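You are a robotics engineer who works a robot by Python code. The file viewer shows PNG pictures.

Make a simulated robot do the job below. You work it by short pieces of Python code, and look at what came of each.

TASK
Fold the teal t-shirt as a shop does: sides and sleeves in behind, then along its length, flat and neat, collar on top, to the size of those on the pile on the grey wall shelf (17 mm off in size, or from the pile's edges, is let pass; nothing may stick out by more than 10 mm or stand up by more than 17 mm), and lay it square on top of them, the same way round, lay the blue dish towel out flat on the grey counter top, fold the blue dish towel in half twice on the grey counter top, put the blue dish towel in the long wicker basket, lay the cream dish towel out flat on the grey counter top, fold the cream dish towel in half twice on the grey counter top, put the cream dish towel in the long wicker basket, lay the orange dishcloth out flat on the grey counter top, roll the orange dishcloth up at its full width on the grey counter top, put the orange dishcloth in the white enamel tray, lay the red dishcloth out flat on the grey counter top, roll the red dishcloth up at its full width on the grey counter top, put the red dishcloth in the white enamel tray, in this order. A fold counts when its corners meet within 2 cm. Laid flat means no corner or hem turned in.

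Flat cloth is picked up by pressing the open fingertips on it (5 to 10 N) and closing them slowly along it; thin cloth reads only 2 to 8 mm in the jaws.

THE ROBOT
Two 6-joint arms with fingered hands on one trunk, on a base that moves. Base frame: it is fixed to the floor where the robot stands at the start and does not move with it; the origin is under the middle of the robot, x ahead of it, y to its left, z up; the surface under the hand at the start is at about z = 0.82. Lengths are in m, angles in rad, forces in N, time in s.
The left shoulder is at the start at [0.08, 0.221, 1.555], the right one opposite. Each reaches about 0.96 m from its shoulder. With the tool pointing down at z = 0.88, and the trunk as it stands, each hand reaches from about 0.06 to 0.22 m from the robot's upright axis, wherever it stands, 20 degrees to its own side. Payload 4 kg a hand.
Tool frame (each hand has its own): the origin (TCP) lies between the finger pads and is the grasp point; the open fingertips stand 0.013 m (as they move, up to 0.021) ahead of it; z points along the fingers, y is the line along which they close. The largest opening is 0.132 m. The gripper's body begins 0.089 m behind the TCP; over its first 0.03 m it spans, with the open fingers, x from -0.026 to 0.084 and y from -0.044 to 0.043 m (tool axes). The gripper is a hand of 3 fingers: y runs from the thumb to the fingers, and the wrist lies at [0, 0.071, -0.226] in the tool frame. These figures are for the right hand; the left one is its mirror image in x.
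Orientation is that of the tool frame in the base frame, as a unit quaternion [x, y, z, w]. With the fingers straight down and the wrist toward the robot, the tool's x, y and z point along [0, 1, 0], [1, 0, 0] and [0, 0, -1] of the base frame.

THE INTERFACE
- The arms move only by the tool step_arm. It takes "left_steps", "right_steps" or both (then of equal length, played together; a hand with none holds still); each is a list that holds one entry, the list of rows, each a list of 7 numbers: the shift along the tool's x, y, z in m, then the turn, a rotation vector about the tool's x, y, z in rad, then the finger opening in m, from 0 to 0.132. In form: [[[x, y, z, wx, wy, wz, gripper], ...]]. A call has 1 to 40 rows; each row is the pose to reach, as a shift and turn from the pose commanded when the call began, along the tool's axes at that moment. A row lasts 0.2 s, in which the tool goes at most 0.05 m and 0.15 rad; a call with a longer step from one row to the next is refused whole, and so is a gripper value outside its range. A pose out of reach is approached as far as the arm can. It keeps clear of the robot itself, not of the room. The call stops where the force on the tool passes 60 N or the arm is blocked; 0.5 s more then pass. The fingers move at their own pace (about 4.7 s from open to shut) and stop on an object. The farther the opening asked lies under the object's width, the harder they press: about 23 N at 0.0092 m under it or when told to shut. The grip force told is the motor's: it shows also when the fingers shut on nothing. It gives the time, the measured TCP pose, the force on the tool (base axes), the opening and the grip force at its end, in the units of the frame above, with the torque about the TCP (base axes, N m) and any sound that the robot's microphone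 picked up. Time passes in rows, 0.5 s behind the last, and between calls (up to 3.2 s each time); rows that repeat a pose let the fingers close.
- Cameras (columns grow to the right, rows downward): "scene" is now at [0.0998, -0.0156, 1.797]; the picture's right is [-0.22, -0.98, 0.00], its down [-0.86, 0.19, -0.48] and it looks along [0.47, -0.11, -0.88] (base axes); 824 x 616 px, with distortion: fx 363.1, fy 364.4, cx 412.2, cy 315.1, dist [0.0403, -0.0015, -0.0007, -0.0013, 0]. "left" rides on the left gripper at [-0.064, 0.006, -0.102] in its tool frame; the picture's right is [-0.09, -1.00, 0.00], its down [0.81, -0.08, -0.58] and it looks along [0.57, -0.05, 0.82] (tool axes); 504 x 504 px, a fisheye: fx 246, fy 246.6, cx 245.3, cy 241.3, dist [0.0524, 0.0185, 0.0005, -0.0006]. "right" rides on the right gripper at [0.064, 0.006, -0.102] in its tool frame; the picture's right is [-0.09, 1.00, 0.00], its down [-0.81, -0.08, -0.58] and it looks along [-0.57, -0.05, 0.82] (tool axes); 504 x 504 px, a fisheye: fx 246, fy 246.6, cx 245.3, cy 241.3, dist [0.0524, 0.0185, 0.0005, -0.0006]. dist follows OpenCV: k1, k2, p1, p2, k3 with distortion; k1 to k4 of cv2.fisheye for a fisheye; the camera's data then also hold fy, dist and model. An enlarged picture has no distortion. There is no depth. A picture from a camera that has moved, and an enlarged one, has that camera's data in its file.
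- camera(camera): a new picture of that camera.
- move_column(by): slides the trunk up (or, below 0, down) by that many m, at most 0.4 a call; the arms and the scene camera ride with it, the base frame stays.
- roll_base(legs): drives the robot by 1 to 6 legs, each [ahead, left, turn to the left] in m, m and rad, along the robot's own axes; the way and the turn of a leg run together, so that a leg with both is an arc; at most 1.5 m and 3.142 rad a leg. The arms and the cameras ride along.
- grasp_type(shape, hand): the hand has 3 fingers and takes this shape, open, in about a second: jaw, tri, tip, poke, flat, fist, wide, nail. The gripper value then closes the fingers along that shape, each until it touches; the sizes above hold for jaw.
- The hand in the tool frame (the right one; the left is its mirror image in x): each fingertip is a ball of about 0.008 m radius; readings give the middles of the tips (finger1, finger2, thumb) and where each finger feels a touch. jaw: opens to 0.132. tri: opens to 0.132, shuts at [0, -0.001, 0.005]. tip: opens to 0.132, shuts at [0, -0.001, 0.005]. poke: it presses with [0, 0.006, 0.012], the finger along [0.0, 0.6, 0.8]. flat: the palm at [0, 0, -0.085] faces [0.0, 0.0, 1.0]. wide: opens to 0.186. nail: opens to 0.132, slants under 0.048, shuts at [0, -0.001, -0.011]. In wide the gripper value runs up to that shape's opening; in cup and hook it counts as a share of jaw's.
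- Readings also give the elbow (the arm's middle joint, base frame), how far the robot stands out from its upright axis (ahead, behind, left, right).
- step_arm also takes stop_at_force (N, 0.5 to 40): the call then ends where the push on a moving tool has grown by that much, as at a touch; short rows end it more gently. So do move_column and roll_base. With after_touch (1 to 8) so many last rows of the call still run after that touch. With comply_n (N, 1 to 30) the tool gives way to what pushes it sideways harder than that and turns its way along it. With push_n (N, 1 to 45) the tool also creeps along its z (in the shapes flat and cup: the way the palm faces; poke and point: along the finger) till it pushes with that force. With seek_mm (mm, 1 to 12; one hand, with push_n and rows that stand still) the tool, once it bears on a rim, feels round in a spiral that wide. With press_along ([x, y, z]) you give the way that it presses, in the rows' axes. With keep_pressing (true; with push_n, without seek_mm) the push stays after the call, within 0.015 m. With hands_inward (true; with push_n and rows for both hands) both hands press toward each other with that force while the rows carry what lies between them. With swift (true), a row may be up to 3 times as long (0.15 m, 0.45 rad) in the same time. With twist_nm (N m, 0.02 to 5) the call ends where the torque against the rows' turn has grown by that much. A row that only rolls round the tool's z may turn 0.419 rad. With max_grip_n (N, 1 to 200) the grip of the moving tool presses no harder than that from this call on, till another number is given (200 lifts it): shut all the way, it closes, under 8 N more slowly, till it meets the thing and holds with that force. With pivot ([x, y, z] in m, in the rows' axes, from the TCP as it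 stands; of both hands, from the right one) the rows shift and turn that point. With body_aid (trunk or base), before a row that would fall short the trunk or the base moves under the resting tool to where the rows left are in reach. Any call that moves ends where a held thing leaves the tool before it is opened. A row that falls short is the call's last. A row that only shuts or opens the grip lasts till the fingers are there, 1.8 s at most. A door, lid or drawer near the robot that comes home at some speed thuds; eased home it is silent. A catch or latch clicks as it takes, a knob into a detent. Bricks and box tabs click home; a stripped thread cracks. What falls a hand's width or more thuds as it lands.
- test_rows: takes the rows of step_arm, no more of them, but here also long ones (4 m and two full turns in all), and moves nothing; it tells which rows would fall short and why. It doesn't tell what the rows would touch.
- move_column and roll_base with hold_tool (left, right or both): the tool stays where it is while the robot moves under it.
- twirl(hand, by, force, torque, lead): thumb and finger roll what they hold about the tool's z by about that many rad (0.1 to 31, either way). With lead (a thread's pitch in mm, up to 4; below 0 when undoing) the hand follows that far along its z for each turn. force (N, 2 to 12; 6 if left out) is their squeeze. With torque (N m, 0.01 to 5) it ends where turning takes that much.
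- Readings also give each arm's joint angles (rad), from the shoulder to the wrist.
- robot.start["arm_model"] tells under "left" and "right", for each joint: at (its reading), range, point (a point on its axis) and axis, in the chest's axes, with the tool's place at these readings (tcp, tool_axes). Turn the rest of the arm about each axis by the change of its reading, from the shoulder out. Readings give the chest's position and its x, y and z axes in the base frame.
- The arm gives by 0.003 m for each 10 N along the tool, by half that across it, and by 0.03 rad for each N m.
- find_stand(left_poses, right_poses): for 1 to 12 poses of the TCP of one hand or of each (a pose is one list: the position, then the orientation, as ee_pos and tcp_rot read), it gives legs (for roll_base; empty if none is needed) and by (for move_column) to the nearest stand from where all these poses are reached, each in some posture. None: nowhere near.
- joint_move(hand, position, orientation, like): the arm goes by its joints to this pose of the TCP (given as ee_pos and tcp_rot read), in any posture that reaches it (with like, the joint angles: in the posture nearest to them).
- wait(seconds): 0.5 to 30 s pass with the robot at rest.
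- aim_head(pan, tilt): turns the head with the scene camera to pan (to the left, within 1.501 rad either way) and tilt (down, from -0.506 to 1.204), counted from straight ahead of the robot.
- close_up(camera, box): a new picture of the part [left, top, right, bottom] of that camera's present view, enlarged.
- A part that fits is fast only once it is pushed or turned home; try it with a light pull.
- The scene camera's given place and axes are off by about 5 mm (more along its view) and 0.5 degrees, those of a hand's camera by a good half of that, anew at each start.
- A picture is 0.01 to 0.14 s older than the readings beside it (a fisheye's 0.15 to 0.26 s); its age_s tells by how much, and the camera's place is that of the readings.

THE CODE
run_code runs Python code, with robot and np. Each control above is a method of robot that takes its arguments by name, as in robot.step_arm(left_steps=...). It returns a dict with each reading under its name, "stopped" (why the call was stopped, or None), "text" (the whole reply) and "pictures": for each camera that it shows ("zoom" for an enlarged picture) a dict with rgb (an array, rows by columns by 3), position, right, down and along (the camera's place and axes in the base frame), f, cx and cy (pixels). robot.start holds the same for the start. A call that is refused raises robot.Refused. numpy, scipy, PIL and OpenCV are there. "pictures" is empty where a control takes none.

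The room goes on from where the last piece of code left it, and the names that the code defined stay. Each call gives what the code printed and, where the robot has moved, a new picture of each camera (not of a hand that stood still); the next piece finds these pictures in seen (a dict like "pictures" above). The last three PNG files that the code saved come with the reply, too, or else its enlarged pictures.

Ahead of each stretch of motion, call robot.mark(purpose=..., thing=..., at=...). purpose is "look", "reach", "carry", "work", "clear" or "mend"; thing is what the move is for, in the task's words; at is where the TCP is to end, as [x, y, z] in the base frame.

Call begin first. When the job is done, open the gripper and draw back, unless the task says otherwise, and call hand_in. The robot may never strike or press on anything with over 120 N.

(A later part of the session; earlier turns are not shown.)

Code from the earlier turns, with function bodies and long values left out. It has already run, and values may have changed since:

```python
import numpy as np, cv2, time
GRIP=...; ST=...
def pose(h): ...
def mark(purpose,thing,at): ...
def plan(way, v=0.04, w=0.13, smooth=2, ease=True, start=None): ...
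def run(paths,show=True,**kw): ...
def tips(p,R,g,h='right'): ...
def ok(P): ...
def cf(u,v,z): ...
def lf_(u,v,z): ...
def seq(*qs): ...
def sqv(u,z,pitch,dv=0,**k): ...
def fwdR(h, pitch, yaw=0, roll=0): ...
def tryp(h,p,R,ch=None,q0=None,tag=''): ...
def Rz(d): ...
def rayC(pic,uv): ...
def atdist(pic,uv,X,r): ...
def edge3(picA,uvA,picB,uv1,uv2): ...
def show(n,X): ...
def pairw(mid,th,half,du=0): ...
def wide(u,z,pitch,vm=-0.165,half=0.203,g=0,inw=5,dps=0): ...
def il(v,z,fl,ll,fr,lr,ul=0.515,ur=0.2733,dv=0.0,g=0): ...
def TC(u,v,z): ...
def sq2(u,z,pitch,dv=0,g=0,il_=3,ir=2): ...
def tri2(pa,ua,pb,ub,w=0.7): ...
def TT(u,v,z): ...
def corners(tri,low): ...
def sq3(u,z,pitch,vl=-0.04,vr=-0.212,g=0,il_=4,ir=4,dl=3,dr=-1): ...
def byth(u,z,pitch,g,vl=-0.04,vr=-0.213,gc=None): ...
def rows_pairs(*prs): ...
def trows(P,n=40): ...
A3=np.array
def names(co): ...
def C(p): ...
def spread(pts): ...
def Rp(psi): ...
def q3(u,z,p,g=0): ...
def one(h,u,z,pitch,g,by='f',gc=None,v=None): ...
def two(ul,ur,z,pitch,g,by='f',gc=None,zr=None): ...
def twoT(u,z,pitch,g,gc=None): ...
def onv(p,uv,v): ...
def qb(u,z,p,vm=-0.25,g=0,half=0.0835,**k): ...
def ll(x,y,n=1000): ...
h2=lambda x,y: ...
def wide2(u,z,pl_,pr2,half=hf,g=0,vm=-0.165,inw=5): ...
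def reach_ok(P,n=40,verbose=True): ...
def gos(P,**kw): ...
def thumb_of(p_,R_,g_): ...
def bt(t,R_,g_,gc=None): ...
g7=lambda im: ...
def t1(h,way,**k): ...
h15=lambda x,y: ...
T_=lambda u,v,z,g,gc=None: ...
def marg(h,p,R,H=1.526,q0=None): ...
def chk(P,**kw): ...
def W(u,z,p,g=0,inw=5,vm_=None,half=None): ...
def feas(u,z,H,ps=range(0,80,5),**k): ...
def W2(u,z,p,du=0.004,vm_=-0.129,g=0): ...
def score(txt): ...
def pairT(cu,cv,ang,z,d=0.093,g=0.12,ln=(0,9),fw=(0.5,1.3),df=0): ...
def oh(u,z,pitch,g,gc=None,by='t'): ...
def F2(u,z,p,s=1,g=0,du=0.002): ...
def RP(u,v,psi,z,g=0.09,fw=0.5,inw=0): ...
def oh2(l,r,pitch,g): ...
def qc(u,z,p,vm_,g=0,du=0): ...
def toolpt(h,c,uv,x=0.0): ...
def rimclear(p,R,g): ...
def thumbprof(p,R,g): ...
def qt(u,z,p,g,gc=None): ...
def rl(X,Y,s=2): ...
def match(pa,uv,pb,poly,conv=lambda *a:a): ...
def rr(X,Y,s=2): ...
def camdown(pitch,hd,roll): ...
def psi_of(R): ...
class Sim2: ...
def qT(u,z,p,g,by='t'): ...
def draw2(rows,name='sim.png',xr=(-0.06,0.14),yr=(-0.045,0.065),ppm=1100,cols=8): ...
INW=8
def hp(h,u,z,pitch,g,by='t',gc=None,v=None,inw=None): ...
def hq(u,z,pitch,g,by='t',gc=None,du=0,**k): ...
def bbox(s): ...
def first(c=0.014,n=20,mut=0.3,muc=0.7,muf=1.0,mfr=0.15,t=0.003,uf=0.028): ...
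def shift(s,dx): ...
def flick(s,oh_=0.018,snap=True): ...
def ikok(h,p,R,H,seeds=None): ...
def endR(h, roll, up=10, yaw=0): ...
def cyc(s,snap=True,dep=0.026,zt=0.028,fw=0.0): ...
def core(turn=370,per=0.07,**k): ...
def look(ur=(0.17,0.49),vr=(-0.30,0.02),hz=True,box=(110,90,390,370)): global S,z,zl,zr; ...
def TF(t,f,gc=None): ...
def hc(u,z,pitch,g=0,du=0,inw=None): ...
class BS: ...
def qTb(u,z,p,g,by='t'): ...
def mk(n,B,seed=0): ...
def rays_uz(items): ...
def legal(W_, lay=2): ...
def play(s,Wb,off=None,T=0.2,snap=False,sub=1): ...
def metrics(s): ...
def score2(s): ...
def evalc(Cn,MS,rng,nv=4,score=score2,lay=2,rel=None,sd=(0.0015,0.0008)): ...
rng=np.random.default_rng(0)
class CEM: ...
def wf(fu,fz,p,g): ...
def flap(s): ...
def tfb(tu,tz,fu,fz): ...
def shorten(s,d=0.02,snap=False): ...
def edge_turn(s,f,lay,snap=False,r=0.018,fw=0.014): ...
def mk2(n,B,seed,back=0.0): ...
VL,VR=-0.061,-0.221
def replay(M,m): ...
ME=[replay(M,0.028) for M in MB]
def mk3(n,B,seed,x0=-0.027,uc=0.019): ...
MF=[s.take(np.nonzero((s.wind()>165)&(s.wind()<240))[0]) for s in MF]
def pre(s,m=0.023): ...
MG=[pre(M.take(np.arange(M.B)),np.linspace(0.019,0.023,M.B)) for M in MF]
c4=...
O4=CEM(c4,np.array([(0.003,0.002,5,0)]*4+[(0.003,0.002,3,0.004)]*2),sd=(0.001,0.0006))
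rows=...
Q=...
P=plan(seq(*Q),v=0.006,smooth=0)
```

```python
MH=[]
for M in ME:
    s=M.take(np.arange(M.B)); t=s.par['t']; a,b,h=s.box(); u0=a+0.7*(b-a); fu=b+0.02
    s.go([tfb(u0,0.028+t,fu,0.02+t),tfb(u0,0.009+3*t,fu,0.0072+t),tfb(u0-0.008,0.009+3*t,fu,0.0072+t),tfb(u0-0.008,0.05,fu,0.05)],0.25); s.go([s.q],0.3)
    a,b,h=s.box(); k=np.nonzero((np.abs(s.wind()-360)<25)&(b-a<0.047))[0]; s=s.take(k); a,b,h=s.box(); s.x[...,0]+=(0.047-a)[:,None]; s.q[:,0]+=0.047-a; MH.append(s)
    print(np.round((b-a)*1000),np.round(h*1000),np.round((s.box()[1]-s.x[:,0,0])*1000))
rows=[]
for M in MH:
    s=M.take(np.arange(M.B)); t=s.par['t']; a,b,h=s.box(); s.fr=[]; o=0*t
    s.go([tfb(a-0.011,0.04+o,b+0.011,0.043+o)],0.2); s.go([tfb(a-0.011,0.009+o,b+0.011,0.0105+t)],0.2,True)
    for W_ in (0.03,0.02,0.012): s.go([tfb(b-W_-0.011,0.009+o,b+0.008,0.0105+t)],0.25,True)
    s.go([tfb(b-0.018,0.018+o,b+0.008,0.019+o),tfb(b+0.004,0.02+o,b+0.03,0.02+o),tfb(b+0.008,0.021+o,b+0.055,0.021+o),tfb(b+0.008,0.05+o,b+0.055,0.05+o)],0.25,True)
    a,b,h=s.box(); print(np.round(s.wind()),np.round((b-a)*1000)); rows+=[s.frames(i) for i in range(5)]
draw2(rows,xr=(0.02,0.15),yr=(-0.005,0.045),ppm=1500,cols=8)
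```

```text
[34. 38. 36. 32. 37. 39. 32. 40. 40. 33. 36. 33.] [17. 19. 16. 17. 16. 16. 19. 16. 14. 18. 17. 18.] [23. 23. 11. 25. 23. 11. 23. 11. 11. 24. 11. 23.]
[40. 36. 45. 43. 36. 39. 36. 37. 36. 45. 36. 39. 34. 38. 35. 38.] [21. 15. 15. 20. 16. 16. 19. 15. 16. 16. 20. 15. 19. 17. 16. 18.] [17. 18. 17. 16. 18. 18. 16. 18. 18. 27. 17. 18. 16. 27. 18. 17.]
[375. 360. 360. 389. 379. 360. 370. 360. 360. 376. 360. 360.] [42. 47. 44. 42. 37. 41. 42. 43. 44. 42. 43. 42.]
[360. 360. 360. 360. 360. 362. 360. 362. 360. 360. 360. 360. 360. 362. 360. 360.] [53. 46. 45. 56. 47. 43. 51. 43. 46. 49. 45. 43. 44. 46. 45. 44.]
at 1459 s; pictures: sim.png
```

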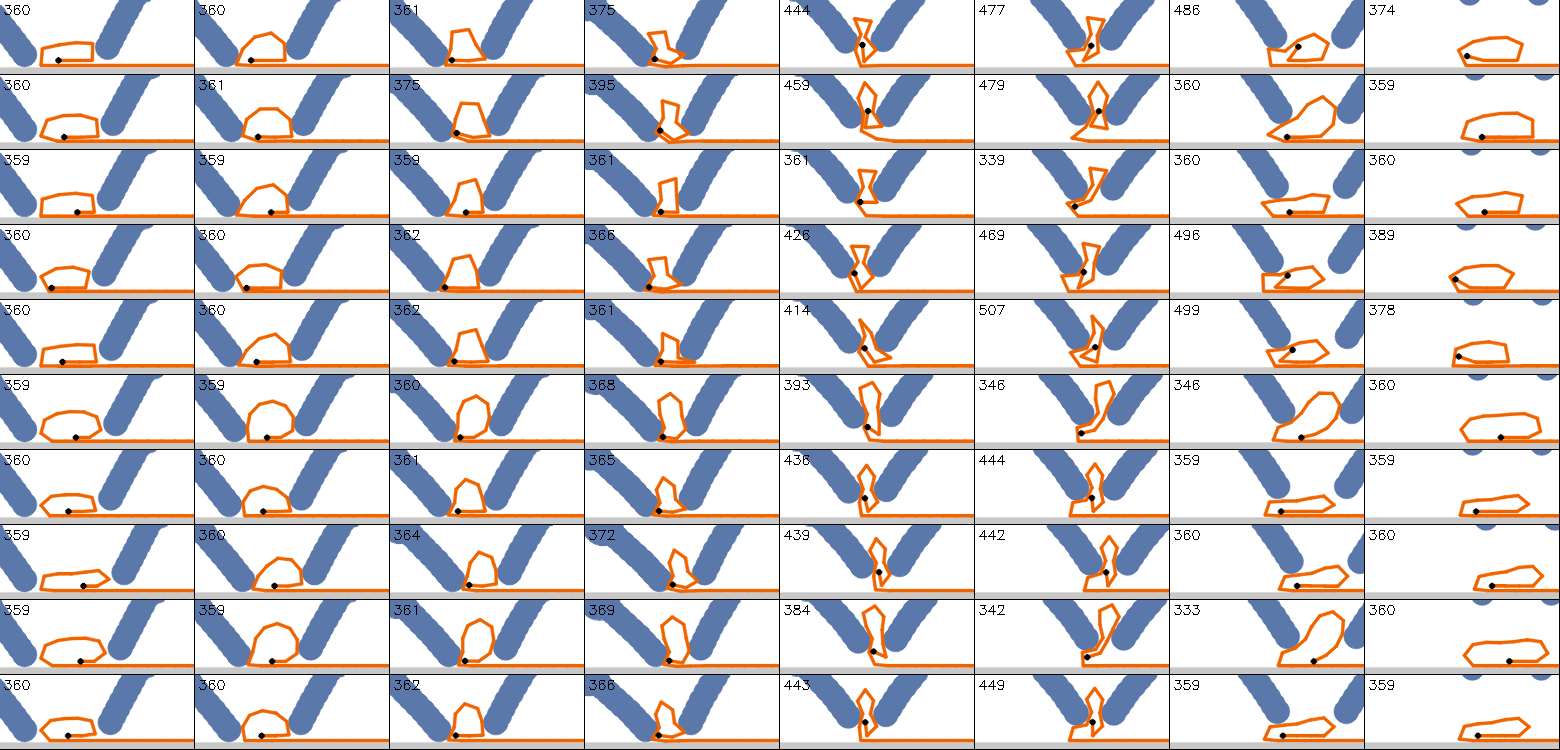

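```python
def perim(s):
    x=s.x[...,0]+1j*s.x[...,1]; f=np.linspace(0,1,4,endpoint=False); sm=(x[:,:-1,None]*(1-f)+x[:,1:,None]*f).reshape(s.B,-1); ss=np.arange(sm.shape[1])*s.l/4
    d=np.abs(sm-x[:,:1])+np.where(ss<0.04,1,0)+ss*0.02; k=d.argmin(1); return ss[k]+2*(d.min(1)-ss[k]*0.02)
def score3(s):
    wd,neg,used=metrics(s); P_=perim(s)
    return np.where(wd>300,2+(0.095-P_)/0.015+(wd-360)/360*0.7,0.3)-0.5*neg
def relab(s,Wb):
    a,b,h=s.box(); Wb=Wb.copy(); Wb[...,0]+=((a+b)/2)[:,None]; return Wb
print([np.round(perim(s)*1000) for s in MH])
c5=A3([(-0.030,0.03,3,0.043),(-0.030,0.009,3,0.043),(-0.02,0.011,3,0.022),(-0.012,0.014,4,0.002),(-0.016,0.026,4,0.001),(-0.004,0.026,2,0.001),(0.008,0.02,0,0.001),(0.010,0.021,2,0.03)])
O5=CEM(c5,(0.005,0.004,6,0.005),rel=relab,score=score3,lay=1,sd=(0.0015,0.0006)); O5.run(MH,110,N=48,nv=3)
print(np.round(O5.m,4))
```

```text
[array([ 97., 102.,  99.,  87.,  99., 103.,  91., 102., 100.,  97.,  99.,  91.]), array([103.,  91., 107., 106.,  91.,  99.,  93.,  89.,  91., 107.,  98.,  96.,  90.,  95.,  88.,  97.])]
[(2.27, 2.32, 3.01), (3.06, 2.62, 3.38), (3.05, 2.53, 3.24), (2.98, 2.62, 3.18), (3.2, 2.81, 3.42), (3.4, 3.04, 3.52), (1.41, 2.07, 3.24), (3.3, 2.71, 3.65), (3.46, 2.9, 3.57), (2.72, 2.94, 3.59), (3.48, 2.76, 3.62), (2.59, 2.72, 3.31)]
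[[ -0.0181   0.0251  -0.9944   0.0458]
 [ -0.0237  -0.0029   7.5329   0.0327]
 [ -0.0087   0.0022  11.6036   0.019 ]
 [  0.0047   0.0085   3.039    0.0232]
 [ -0.0127   0.0167  -4.6728   0.0174]
 [ -0.0036   0.014  -10.7996   0.0041]
 [ -0.0001   0.0069  -5.5709   0.0083]
 [ -0.0023   0.0096   0.9255   0.0419]]
at 1459 s; pictures: none, as the robot has not moved
```

```python
O5.run(MH,110,N=48,nv=3)
print(np.round(legal(O5.m+A3([0.07,0,0,0]),1)-A3([0.07,0,0,0]),4)); rows=[]
for M in MH:
    s=M.take(np.arange(M.B)); play(s,legal(relab(s,np.repeat(O5.m[None],s.B,0)),1),snap=True); rows+=[s.frames(i) for i in range(5)]; print(np.round(s.wind()),np.round(perim(s)*1000))
draw2(rows,xr=(0.01,0.13),yr=(-0.005,0.045),ppm=1500,cols=9)
```

```text
[(3.25, 2.95, 3.58), (3.23, 2.83, 3.64), (3.68, 3.17, 3.84), (2.9, 2.9, 3.72), (3.31, 2.98, 3.4), (3.12, 3.09, 3.68), (1.86, 2.86, 3.52), (3.59, 3.11, 3.62), (3.65, 3.38, 3.8), (3.53, 3.05, 3.68), (3.29, 3.05, 3.88), (3.42, 3.18, 3.51)]
[[-0.0176  0.0218  0.2693  0.0423]
 [-0.0232  0.009   4.915   0.029 ]
 [-0.0033  0.009  10.3413  0.0191]
 [ 0.0047  0.009   3.8336  0.0233]
 [-0.0219  0.0165  0.      0.0181]
 [-0.0089  0.0145  0.      0.    ]
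 [ 0.0023  0.0105  0.      0.0029]
 [ 0.0002  0.0105  0.      0.0427]]
[501. 361. 216. 489. 368. 375. 486. 375. 361. 360. 225. 492.] [69. 90. 59. 67. 76. 80. 68. 80. 67. 68. 80. 68.]
[359. 375. 374. 365. 373. 375. 364. 228. 369. 387. 371. 363. 226. 376. 370. 375.] [90. 74. 75. 77. 66. 74. 66. 69. 66. 77. 75. 66. 69. 79. 74. 74.]
at 1459 s; pictures: sim.png
```

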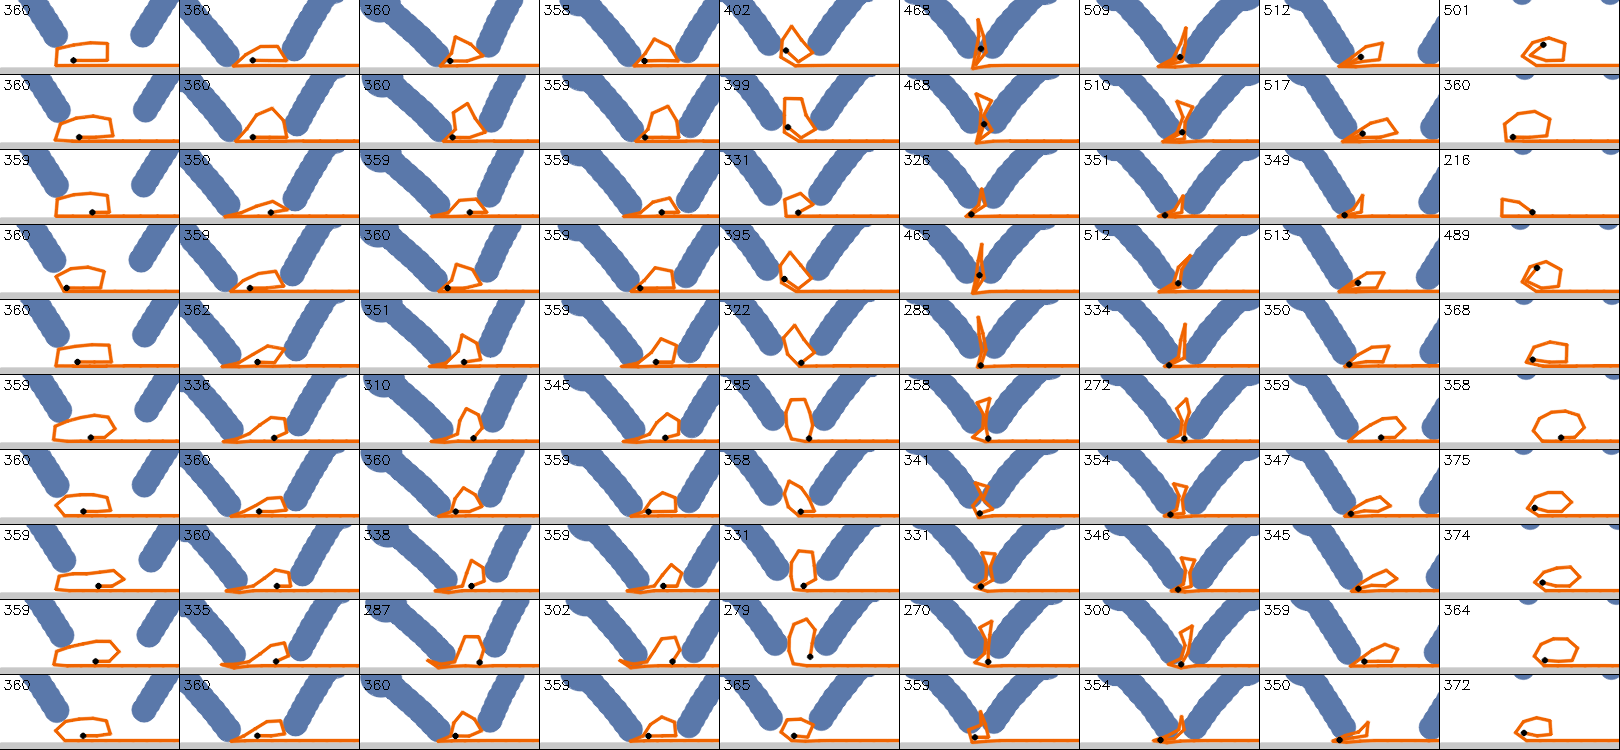

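```python
c6=A3([(-0.019,0.024,2,0.036),(-0.020,0.0105,3,0.032),(-0.019,0.0105,5,0.018),(-0.026,0.016,0,0.012),(-0.020,0.015,0,0.0),(-0.010,0.012,0,0.002),(-0.011,0.0115,0,0.035)])
print(np.round(evalc(c6[None],MH,rng,nv=12,rel=relab,score=score3,lay=1),1))
O6=CEM(c6,(0.003,0.002,3,0.003),rel=relab,score=score3,lay=1,sd=(0.002,0.0008)); O6.run(MH,110,N=40,nv=5)
print(np.round(legal(O6.m+A3([0.07,0,0,0]),1)-A3([0.07,0,0,0]),4)); rows=[]
for M in MH:
    s=M.take(np.arange(M.B)); play(s,legal(relab(s,np.repeat(O6.m[None],s.B,0)),1),snap=True); rows+=[s.frames(i) for i in range(5)]; print(np.round(s.wind()),np.round(perim(s)*1000))
draw2(rows,xr=(0.01,0.13),yr=(-0.005,0.045),ppm=1600,cols=8)
```

```text
[[1.8 3.6 1.4 3.1 2.2 3.3 3.7 3.5 3.2 3.2 3.2 2.5 2.4 3.5 2.6 2.9 3.4 3.4 3.6 2.7 3.4 3.3 2.1 2.8]]
[(3.31, 3.12, 3.39), (3.17, 3.06, 3.39), (3.36, 2.87, 3.36), (2.84, 2.74, 3.52), (3.15, 3.01, 3.35), (3.23, 3.09, 3.5), (3.21, 3.01, 3.34), (3.07, 2.92, 3.24), (3.21, 2.96, 3.46), (3.13, 3.04, 3.48), (3.12, 3.16, 3.6), (3.06, 2.91, 3.24)]
[[-0.0184  0.0263  0.7708  0.0338]
 [-0.0233  0.0114  4.1944  0.0327]
 [-0.0276  0.009   5.755   0.024 ]
 [-0.0327  0.0151  0.      0.0148]
 [-0.0227  0.0137  0.      0.    ]
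 [-0.0098  0.0099  1.9233  0.0009]
 [-0.0098  0.009   3.6772  0.0333]]
[494. 361. 360. 489. 488. 368. 497. 373. 361. 362. 373. 422.] [69. 87. 73. 67. 79. 70. 68. 72. 75. 83. 80. 68.]
[360. 361. 370. 366. 367. 371. 373. 368. 369. 382. 370. 366. 376. 372. 369. 376.] [82. 74. 75. 83. 75. 74. 82. 73. 75. 82. 75. 73. 72. 82. 73. 74.]
at 1459 s; pictures: sim.png
```

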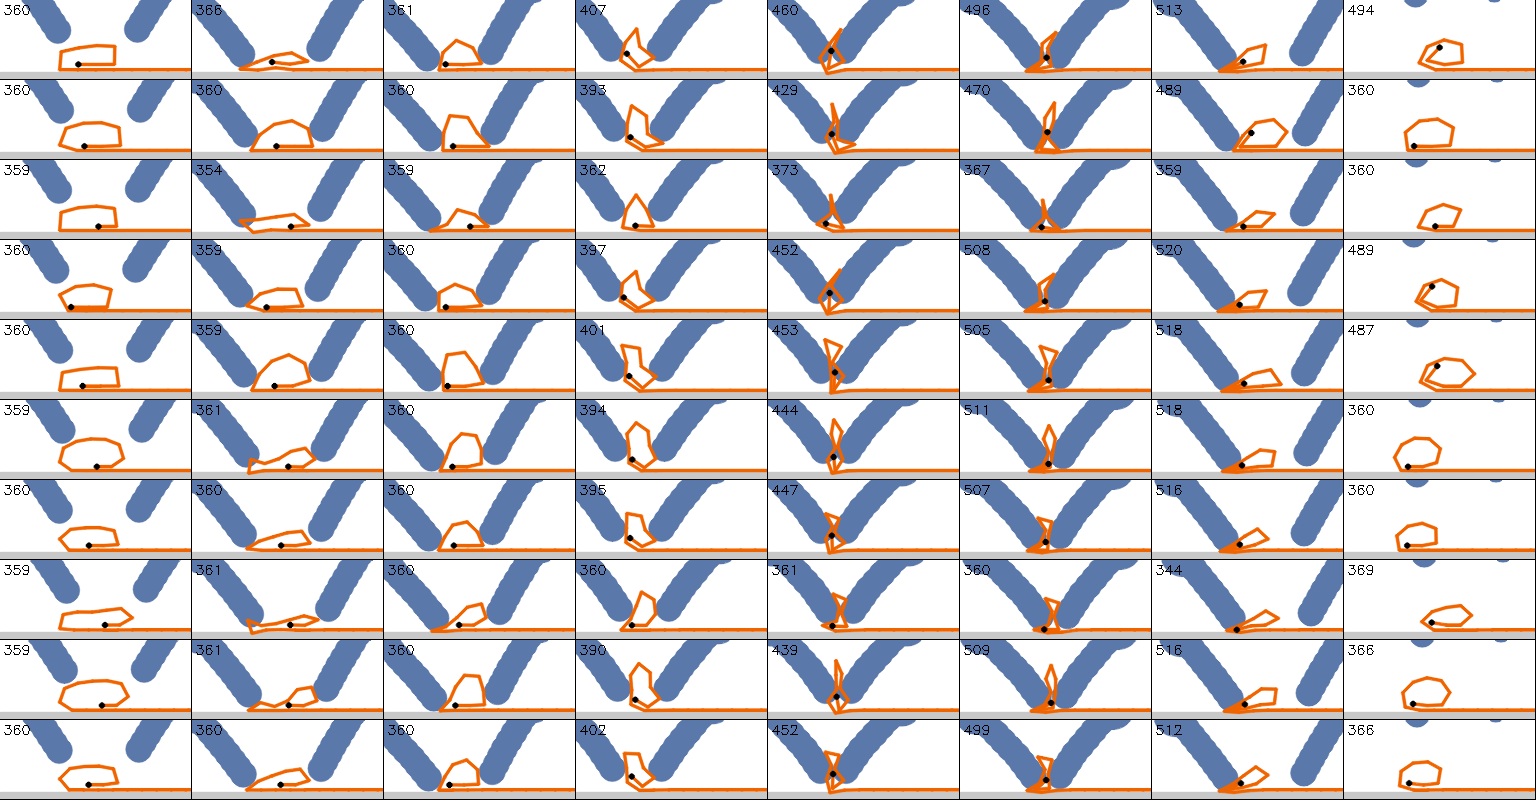

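```python
def thumb_now(h):
    p,R=pose(h); g=GRIP[h]; t=tips(p,R,g)[2]; return A3([t[0],t[2],np.degrees(np.arctan2(R[0,2],-R[2,2])),g]),t[1],abs(np.degrees(np.arcsin(R[1,2])))
def trows(way,du=0.0,ds=0.004,dg=0.0046,dp=4.5,hold=0,inw=None,start=None):
    # way: (thumb U, thumb z, pitch, opening); du: left is that much farther, right nearer
    inw=INW if inw is None else inw; st={h:thumb_now(h) for h in ('left','right')}
    w0=(st['left'][0]+st['right'][0])/2; du0=(st['left'][0][0]-st['right'][0][0])/2; P={'left':[],'right':[]}; gq=w0[3]; prev=w0; first=True
    dus=np.broadcast_to(du,len(way))
    for w,du1 in zip(way,dus):
        w=A3(w); d=w-prev; n=int(np.ceil(max(np.hypot(d[0],d[1])/ds,abs(d[3])/dg,abs(d[2])/dp,1)-1e-6))
        for i in range(1,n+1):
            a=i/n; x=prev+d*a
            if abs(x[3]-gq)>=0.003 or (x[3]==0 and gq>0): gq=x[3]
            for h,sg in (('left',1),('right',-1)):
                v=VL if h=='left' else VR; iw=inw
                if first: v=st[h][1]+(v-st[h][1])*a; iw=st[h][2]+(inw-st[h][2])*a
                P[h].append(hp(h,x[0]+sg*(du0+(du1-du0)*a),x[1],x[2],x[3],'t',gq,v=v,inw=iw))
        prev=w; du0=du1; first=False
    return {h:P[h]+[P[h][-1]]*hold for h in P}
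P=trows([(0.268,0.840,3,0.066),(0.281,0.845,1,0.038),(0.277,0.8312,4,0.033),(0.273,0.829,6,0.024),(0.268,0.835,0.5,0.015)],du=-0.0015)
print(len(P['left']),[round(x[2],3) for x in P['left']])
mark('work','orange dishcloth',tuple(P['right'][-1][0]))
gos(P); look()
```

```text
18 [np.float64(0.073), np.float64(0.069), np.float64(0.066), np.float64(0.062), np.float64(0.058), np.float64(0.054), np.float64(0.05), np.float64(0.046), np.float64(0.042), np.float64(0.038), np.float64(0.038), np.float64(0.038), np.float64(0.034), np.float64(0.034), np.float64(0.028), np.float64(0.024), np.float64(0.02), np.float64(0.015)]
 chk left n 18 err 0.0001 [] jmargin 0.18 dq 0.04 clear 0.025 tknuckle/counter@15 q [-0.44 -0.02  1.26  0.44 -1.8   0.46]
 chk right n 18 err 0.0001 [] jmargin 0.06 dq 0.04 clear 0.025 tknuckle/counter@15 q [-0.21 -0.02  1.27  0.2  -1.92  0.07]
 arms apart 0.016 cam/cam@14
STOPPED: stopped in row 16 (right hand): the held thing left the tool; the commanded pose is now the measured one
left [ 0.293  -0.0609  0.8362] psi 0 z [ 0.1  -0.14 -0.99] F [ 0.3 -1.4  0.4] w 0.0208 g 3.3 q [-0.46 -0.05  1.31  0.41 -1.72  0.46]
right [ 0.2963 -0.2212  0.8359] psi 0 z [ 0.09  0.14 -0.99] F [0.7 1.7 0.7] w 0.0245 g 5.6 q [-0.22 -0.06  1.32  0.18 -1.84  0.07]
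chest [-0.041  -0.068   1.5832] hd -5.1 t 1462.2 stopped stopped in row 16 (right hand): the held thing left the tool; the commanded pose is now the measured one
left [[0.309, -0.0497, 0.831], [0.3088, -0.0734, 0.8345], [0.2769, -0.0616, 0.8307]]
right [[0.312, -0.2086, 0.8341], [0.3124, -0.2324, 0.8308], [0.2802, -0.2207, 0.8304]]
at 1463 s; pictures: scene, right, left, o.png, h.png
```

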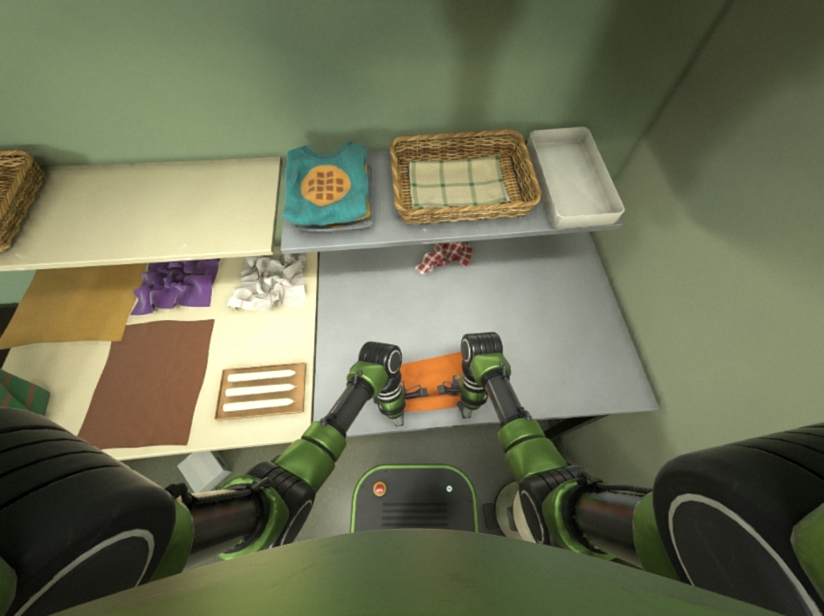

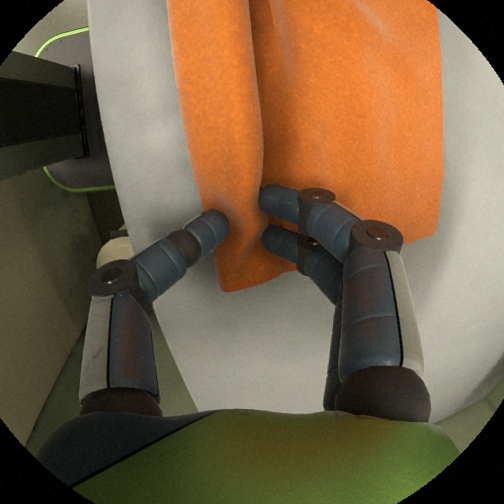

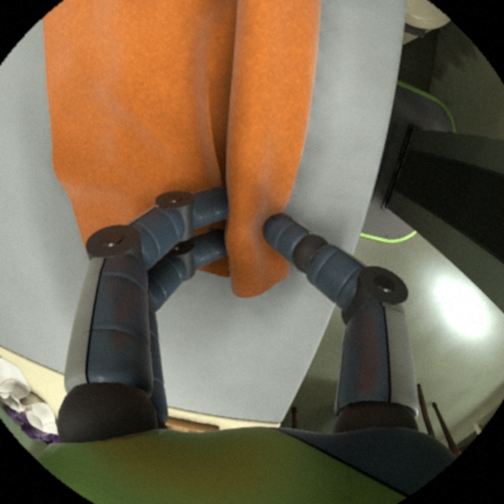

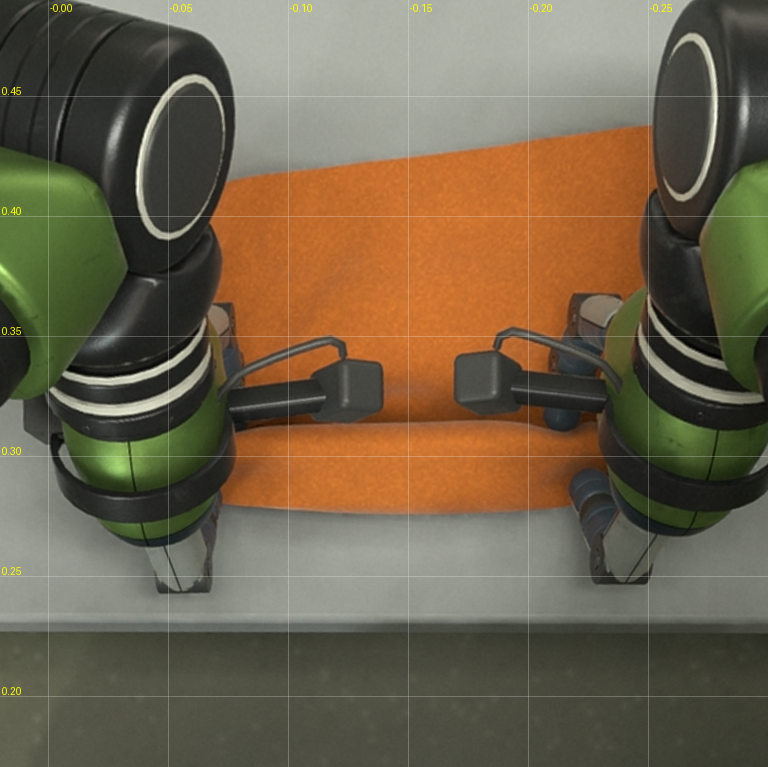

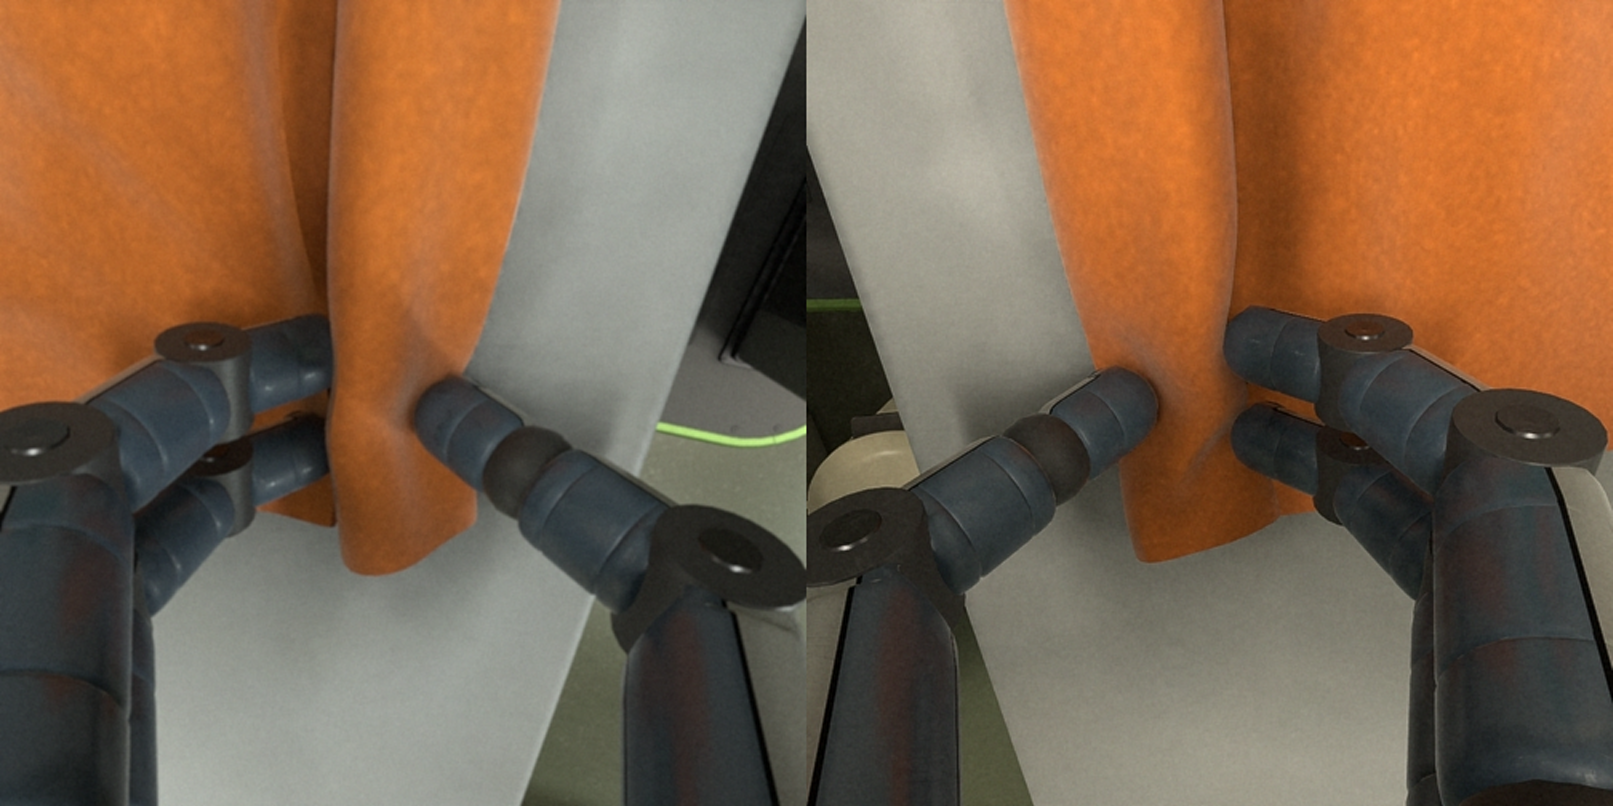

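```python
for h in GRIP: GRIP[h]=0.022
P=trows([(0.279,0.833,8,0.034),(0.288,0.842,6,0.048),(0.2935,0.840,2,0.049),(0.2935,0.8298,-1.3,0.049)],du=[-0.0015,-0.006,-0.0095,-0.0095],ds=0.005)
mark('mend','orange dishcloth',tuple(P['right'][-1][0]))
gos(P); look(hz=False)
for h in ('left','right'): print(ST[h+'_touch'])
```

```text
chk left n 12 err 0.0000 [] jmargin 0.20 dq 0.05 clear 0.026 fknuckle/counter@11 q [-0.39  0.1   1.1   0.42 -1.8   0.4 ]
 chk right n 12 err 0.0001 [] jmargin 0.10 dq 0.07 clear 0.026 fknuckle/counter@11 q [-0.19  0.16  1.02  0.19 -1.89  0.05]
 arms apart 0.016 cam/cam@0
left [ 0.3191 -0.0603  0.836 ] psi 0 z [-0.01 -0.14 -0.99] F [ 0.4 -0.4  9.9] w 0.0485 g 0.1 q [-0.39  0.09  1.13  0.42 -1.81  0.4 ]
right [ 0.3379 -0.2217  0.836 ] psi 0 z [-0.02  0.14 -0.99] F [1.5 1.2 8.8] w 0.0483 g 0.1 q [-0.2   0.14  1.06  0.18 -1.9   0.05]
chest [-0.0412 -0.0675  1.5834] hd -5.1 t 1465.8 stopped None
left [[0.351, -0.049, 0.829], [0.3511, -0.0728, 0.8323], [0.2861, -0.061, 0.8325]]
right [[0.3699, -0.2091, 0.8322], [0.3699, -0.2328, 0.8289], [0.3049, -0.2212, 0.8325]]
[None, [0.0155, 0.0297, 0.013], None]
[None, [-0.016, 0.0314, 0.0134], None]
at 1466 s; pictures: scene, right, left, o.png
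```

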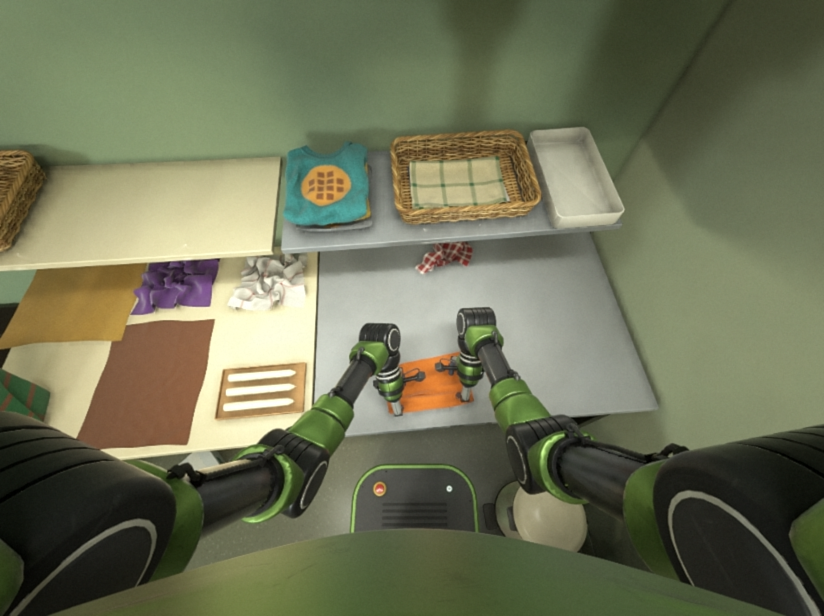

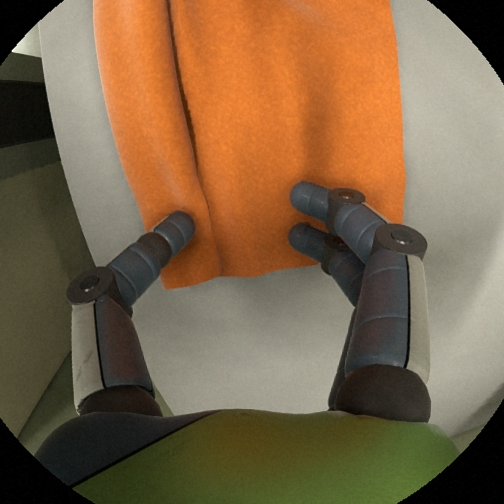

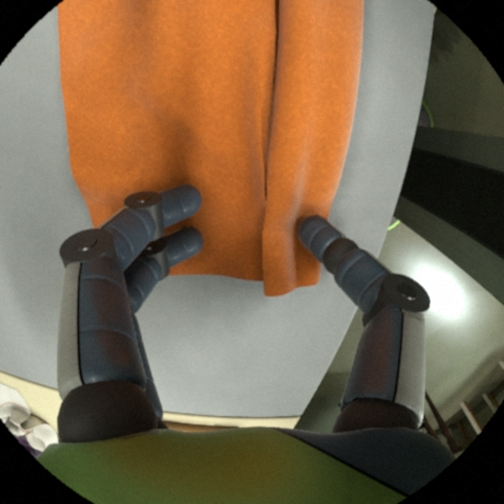

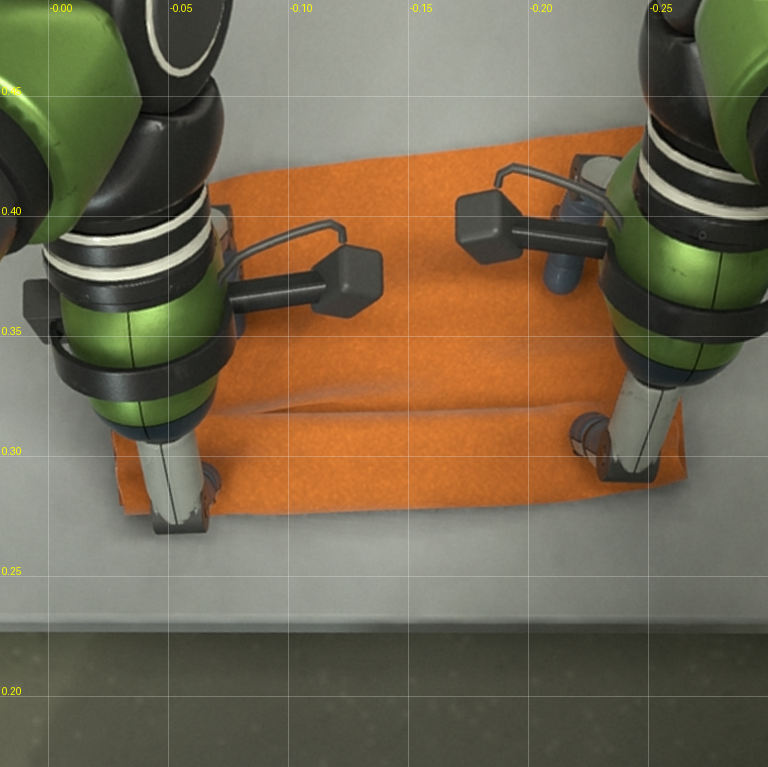

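```python
P=trows([(0.288,0.8338,-1.3,0.049),(0.24,0.8330,-0.5,0.049),(0.197,0.8315,1,0.049)],du=[-0.008,0,0],ds=0.009)
gos(P); look(ur=(0.15,0.47))
```

```text
chk left n 12 err 0.0001 [] jmargin 0.19 dq 0.03 clear 0.030 fknuckle/counter@0 q [-0.54 -0.13  1.37  0.48 -1.75  0.54]
 chk right n 12 err 0.0000 [] jmargin 0.08 dq 0.04 clear 0.030 fknuckle/counter@0 q [-0.23 -0.17  1.41  0.21 -1.9   0.09]
 arms apart 0.016 cam/cam@7
left [ 0.2308 -0.0609  0.8356] psi -0 z [ 0.01 -0.14 -0.99] F [ 2.  -1.4  5.5] w 0.049 g 0.0 q [-0.54 -0.14  1.38  0.48 -1.75  0.54]
right [ 0.2312 -0.2215  0.8361] psi -0 z [ 0.02  0.14 -0.99] F [2.7 1.3 7.7] w 0.0486 g 0.1 q [-0.24 -0.18  1.42  0.21 -1.9   0.1 ]
chest [-0.041  -0.0678  1.5832] hd -5.1 t 1468.9 stopped None
left [[0.2629, -0.0499, 0.8294], [0.2627, -0.0737, 0.8327], [0.1978, -0.0613, 0.8312]]
right [[0.2632, -0.2089, 0.8334], [0.2633, -0.2327, 0.8301], [0.1982, -0.2209, 0.8316]]
at 1470 s; pictures: scene, right, left, o.png, h.png
```

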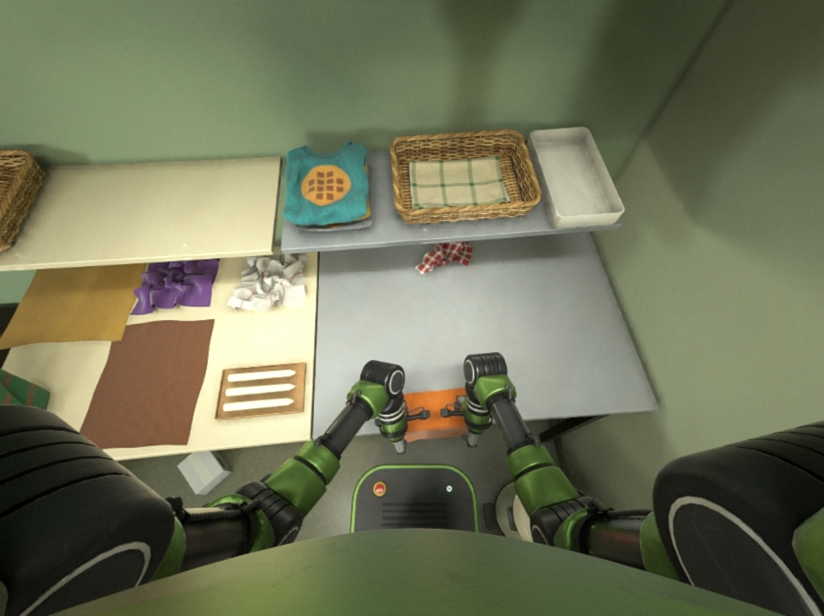

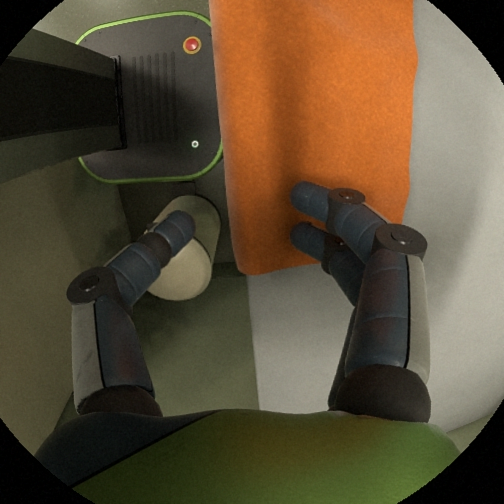

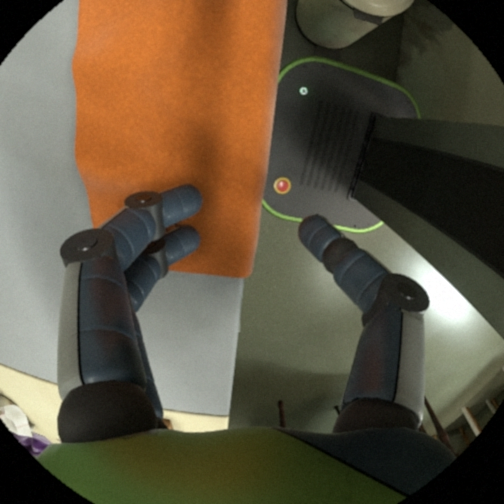

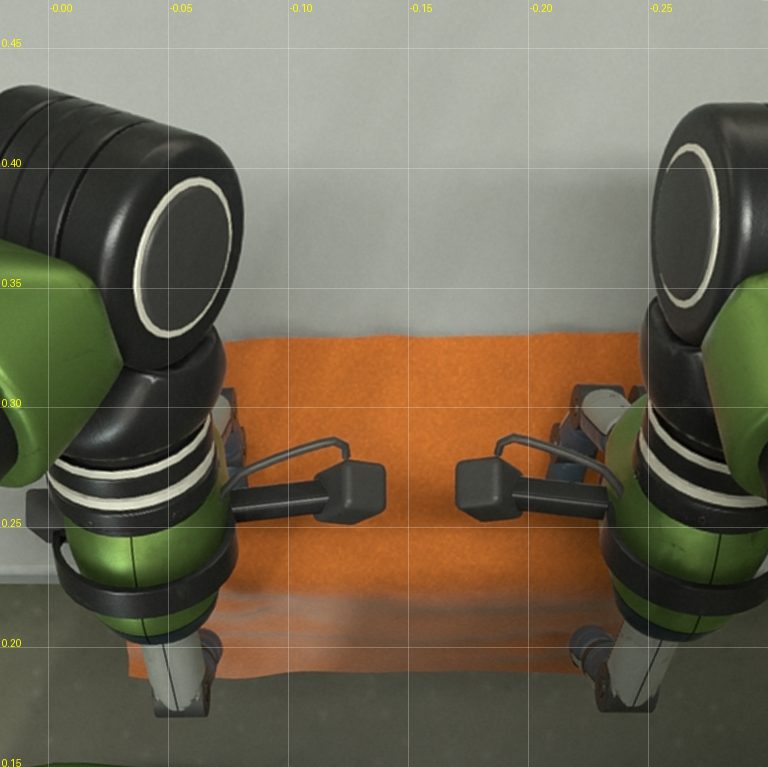

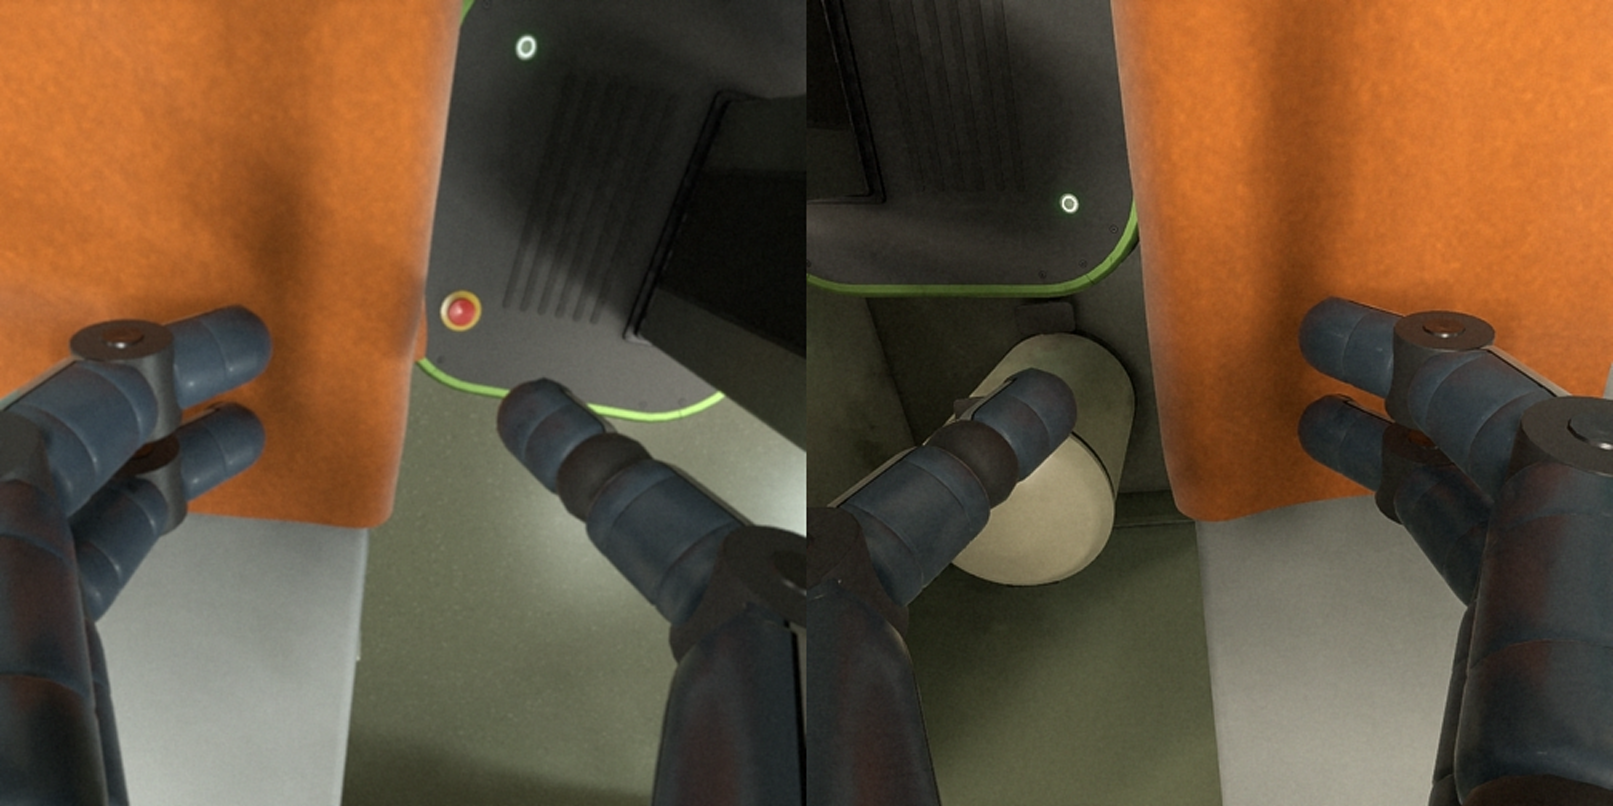

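```python
P=trows([(0.21,0.8318,1,0.049),(0.331,0.8322,0,0.049)],du=[0,0.002],ds=0.012)
gos(P); look(ur=(0.17,0.49),hz=False)
```

```text
chk left n 12 err 0.0000 [] jmargin 0.21 dq 0.05 clear 0.030 fknuckle/counter@11 q [-0.34  0.22  0.95  0.38 -1.78  0.34]
 chk right n 12 err 0.0000 [] jmargin 0.10 dq 0.05 clear 0.030 fknuckle/counter@11 q [-0.19  0.22  0.96  0.18 -1.87  0.04]
 arms apart 0.016 cam/cam@0
left [ 0.3636 -0.0591  0.8361] psi 0 z [-0.   -0.14 -0.99] F [-2.4 -2.1  6.3] w 0.0477 g 0.0 q [-0.34  0.2   0.99  0.39 -1.79  0.35]
right [ 0.3601 -0.2218  0.8361] psi -0 z [-0.    0.14 -0.99] F [-1.4  2.1 11.1] w 0.048 g 0.0 q [-0.19  0.2   0.98  0.18 -1.87  0.04]
chest [-0.0416 -0.0678  1.5832] hd -5.1 t 1475.2 stopped None
left [[0.3956, -0.0478, 0.8294], [0.3956, -0.0716, 0.8328], [0.3306, -0.0598, 0.8322]]
right [[0.3921, -0.2093, 0.8327], [0.3921, -0.233, 0.8295], [0.3271, -0.2212, 0.8322]]
at 1475 s; pictures: scene, right, left, o.png
```

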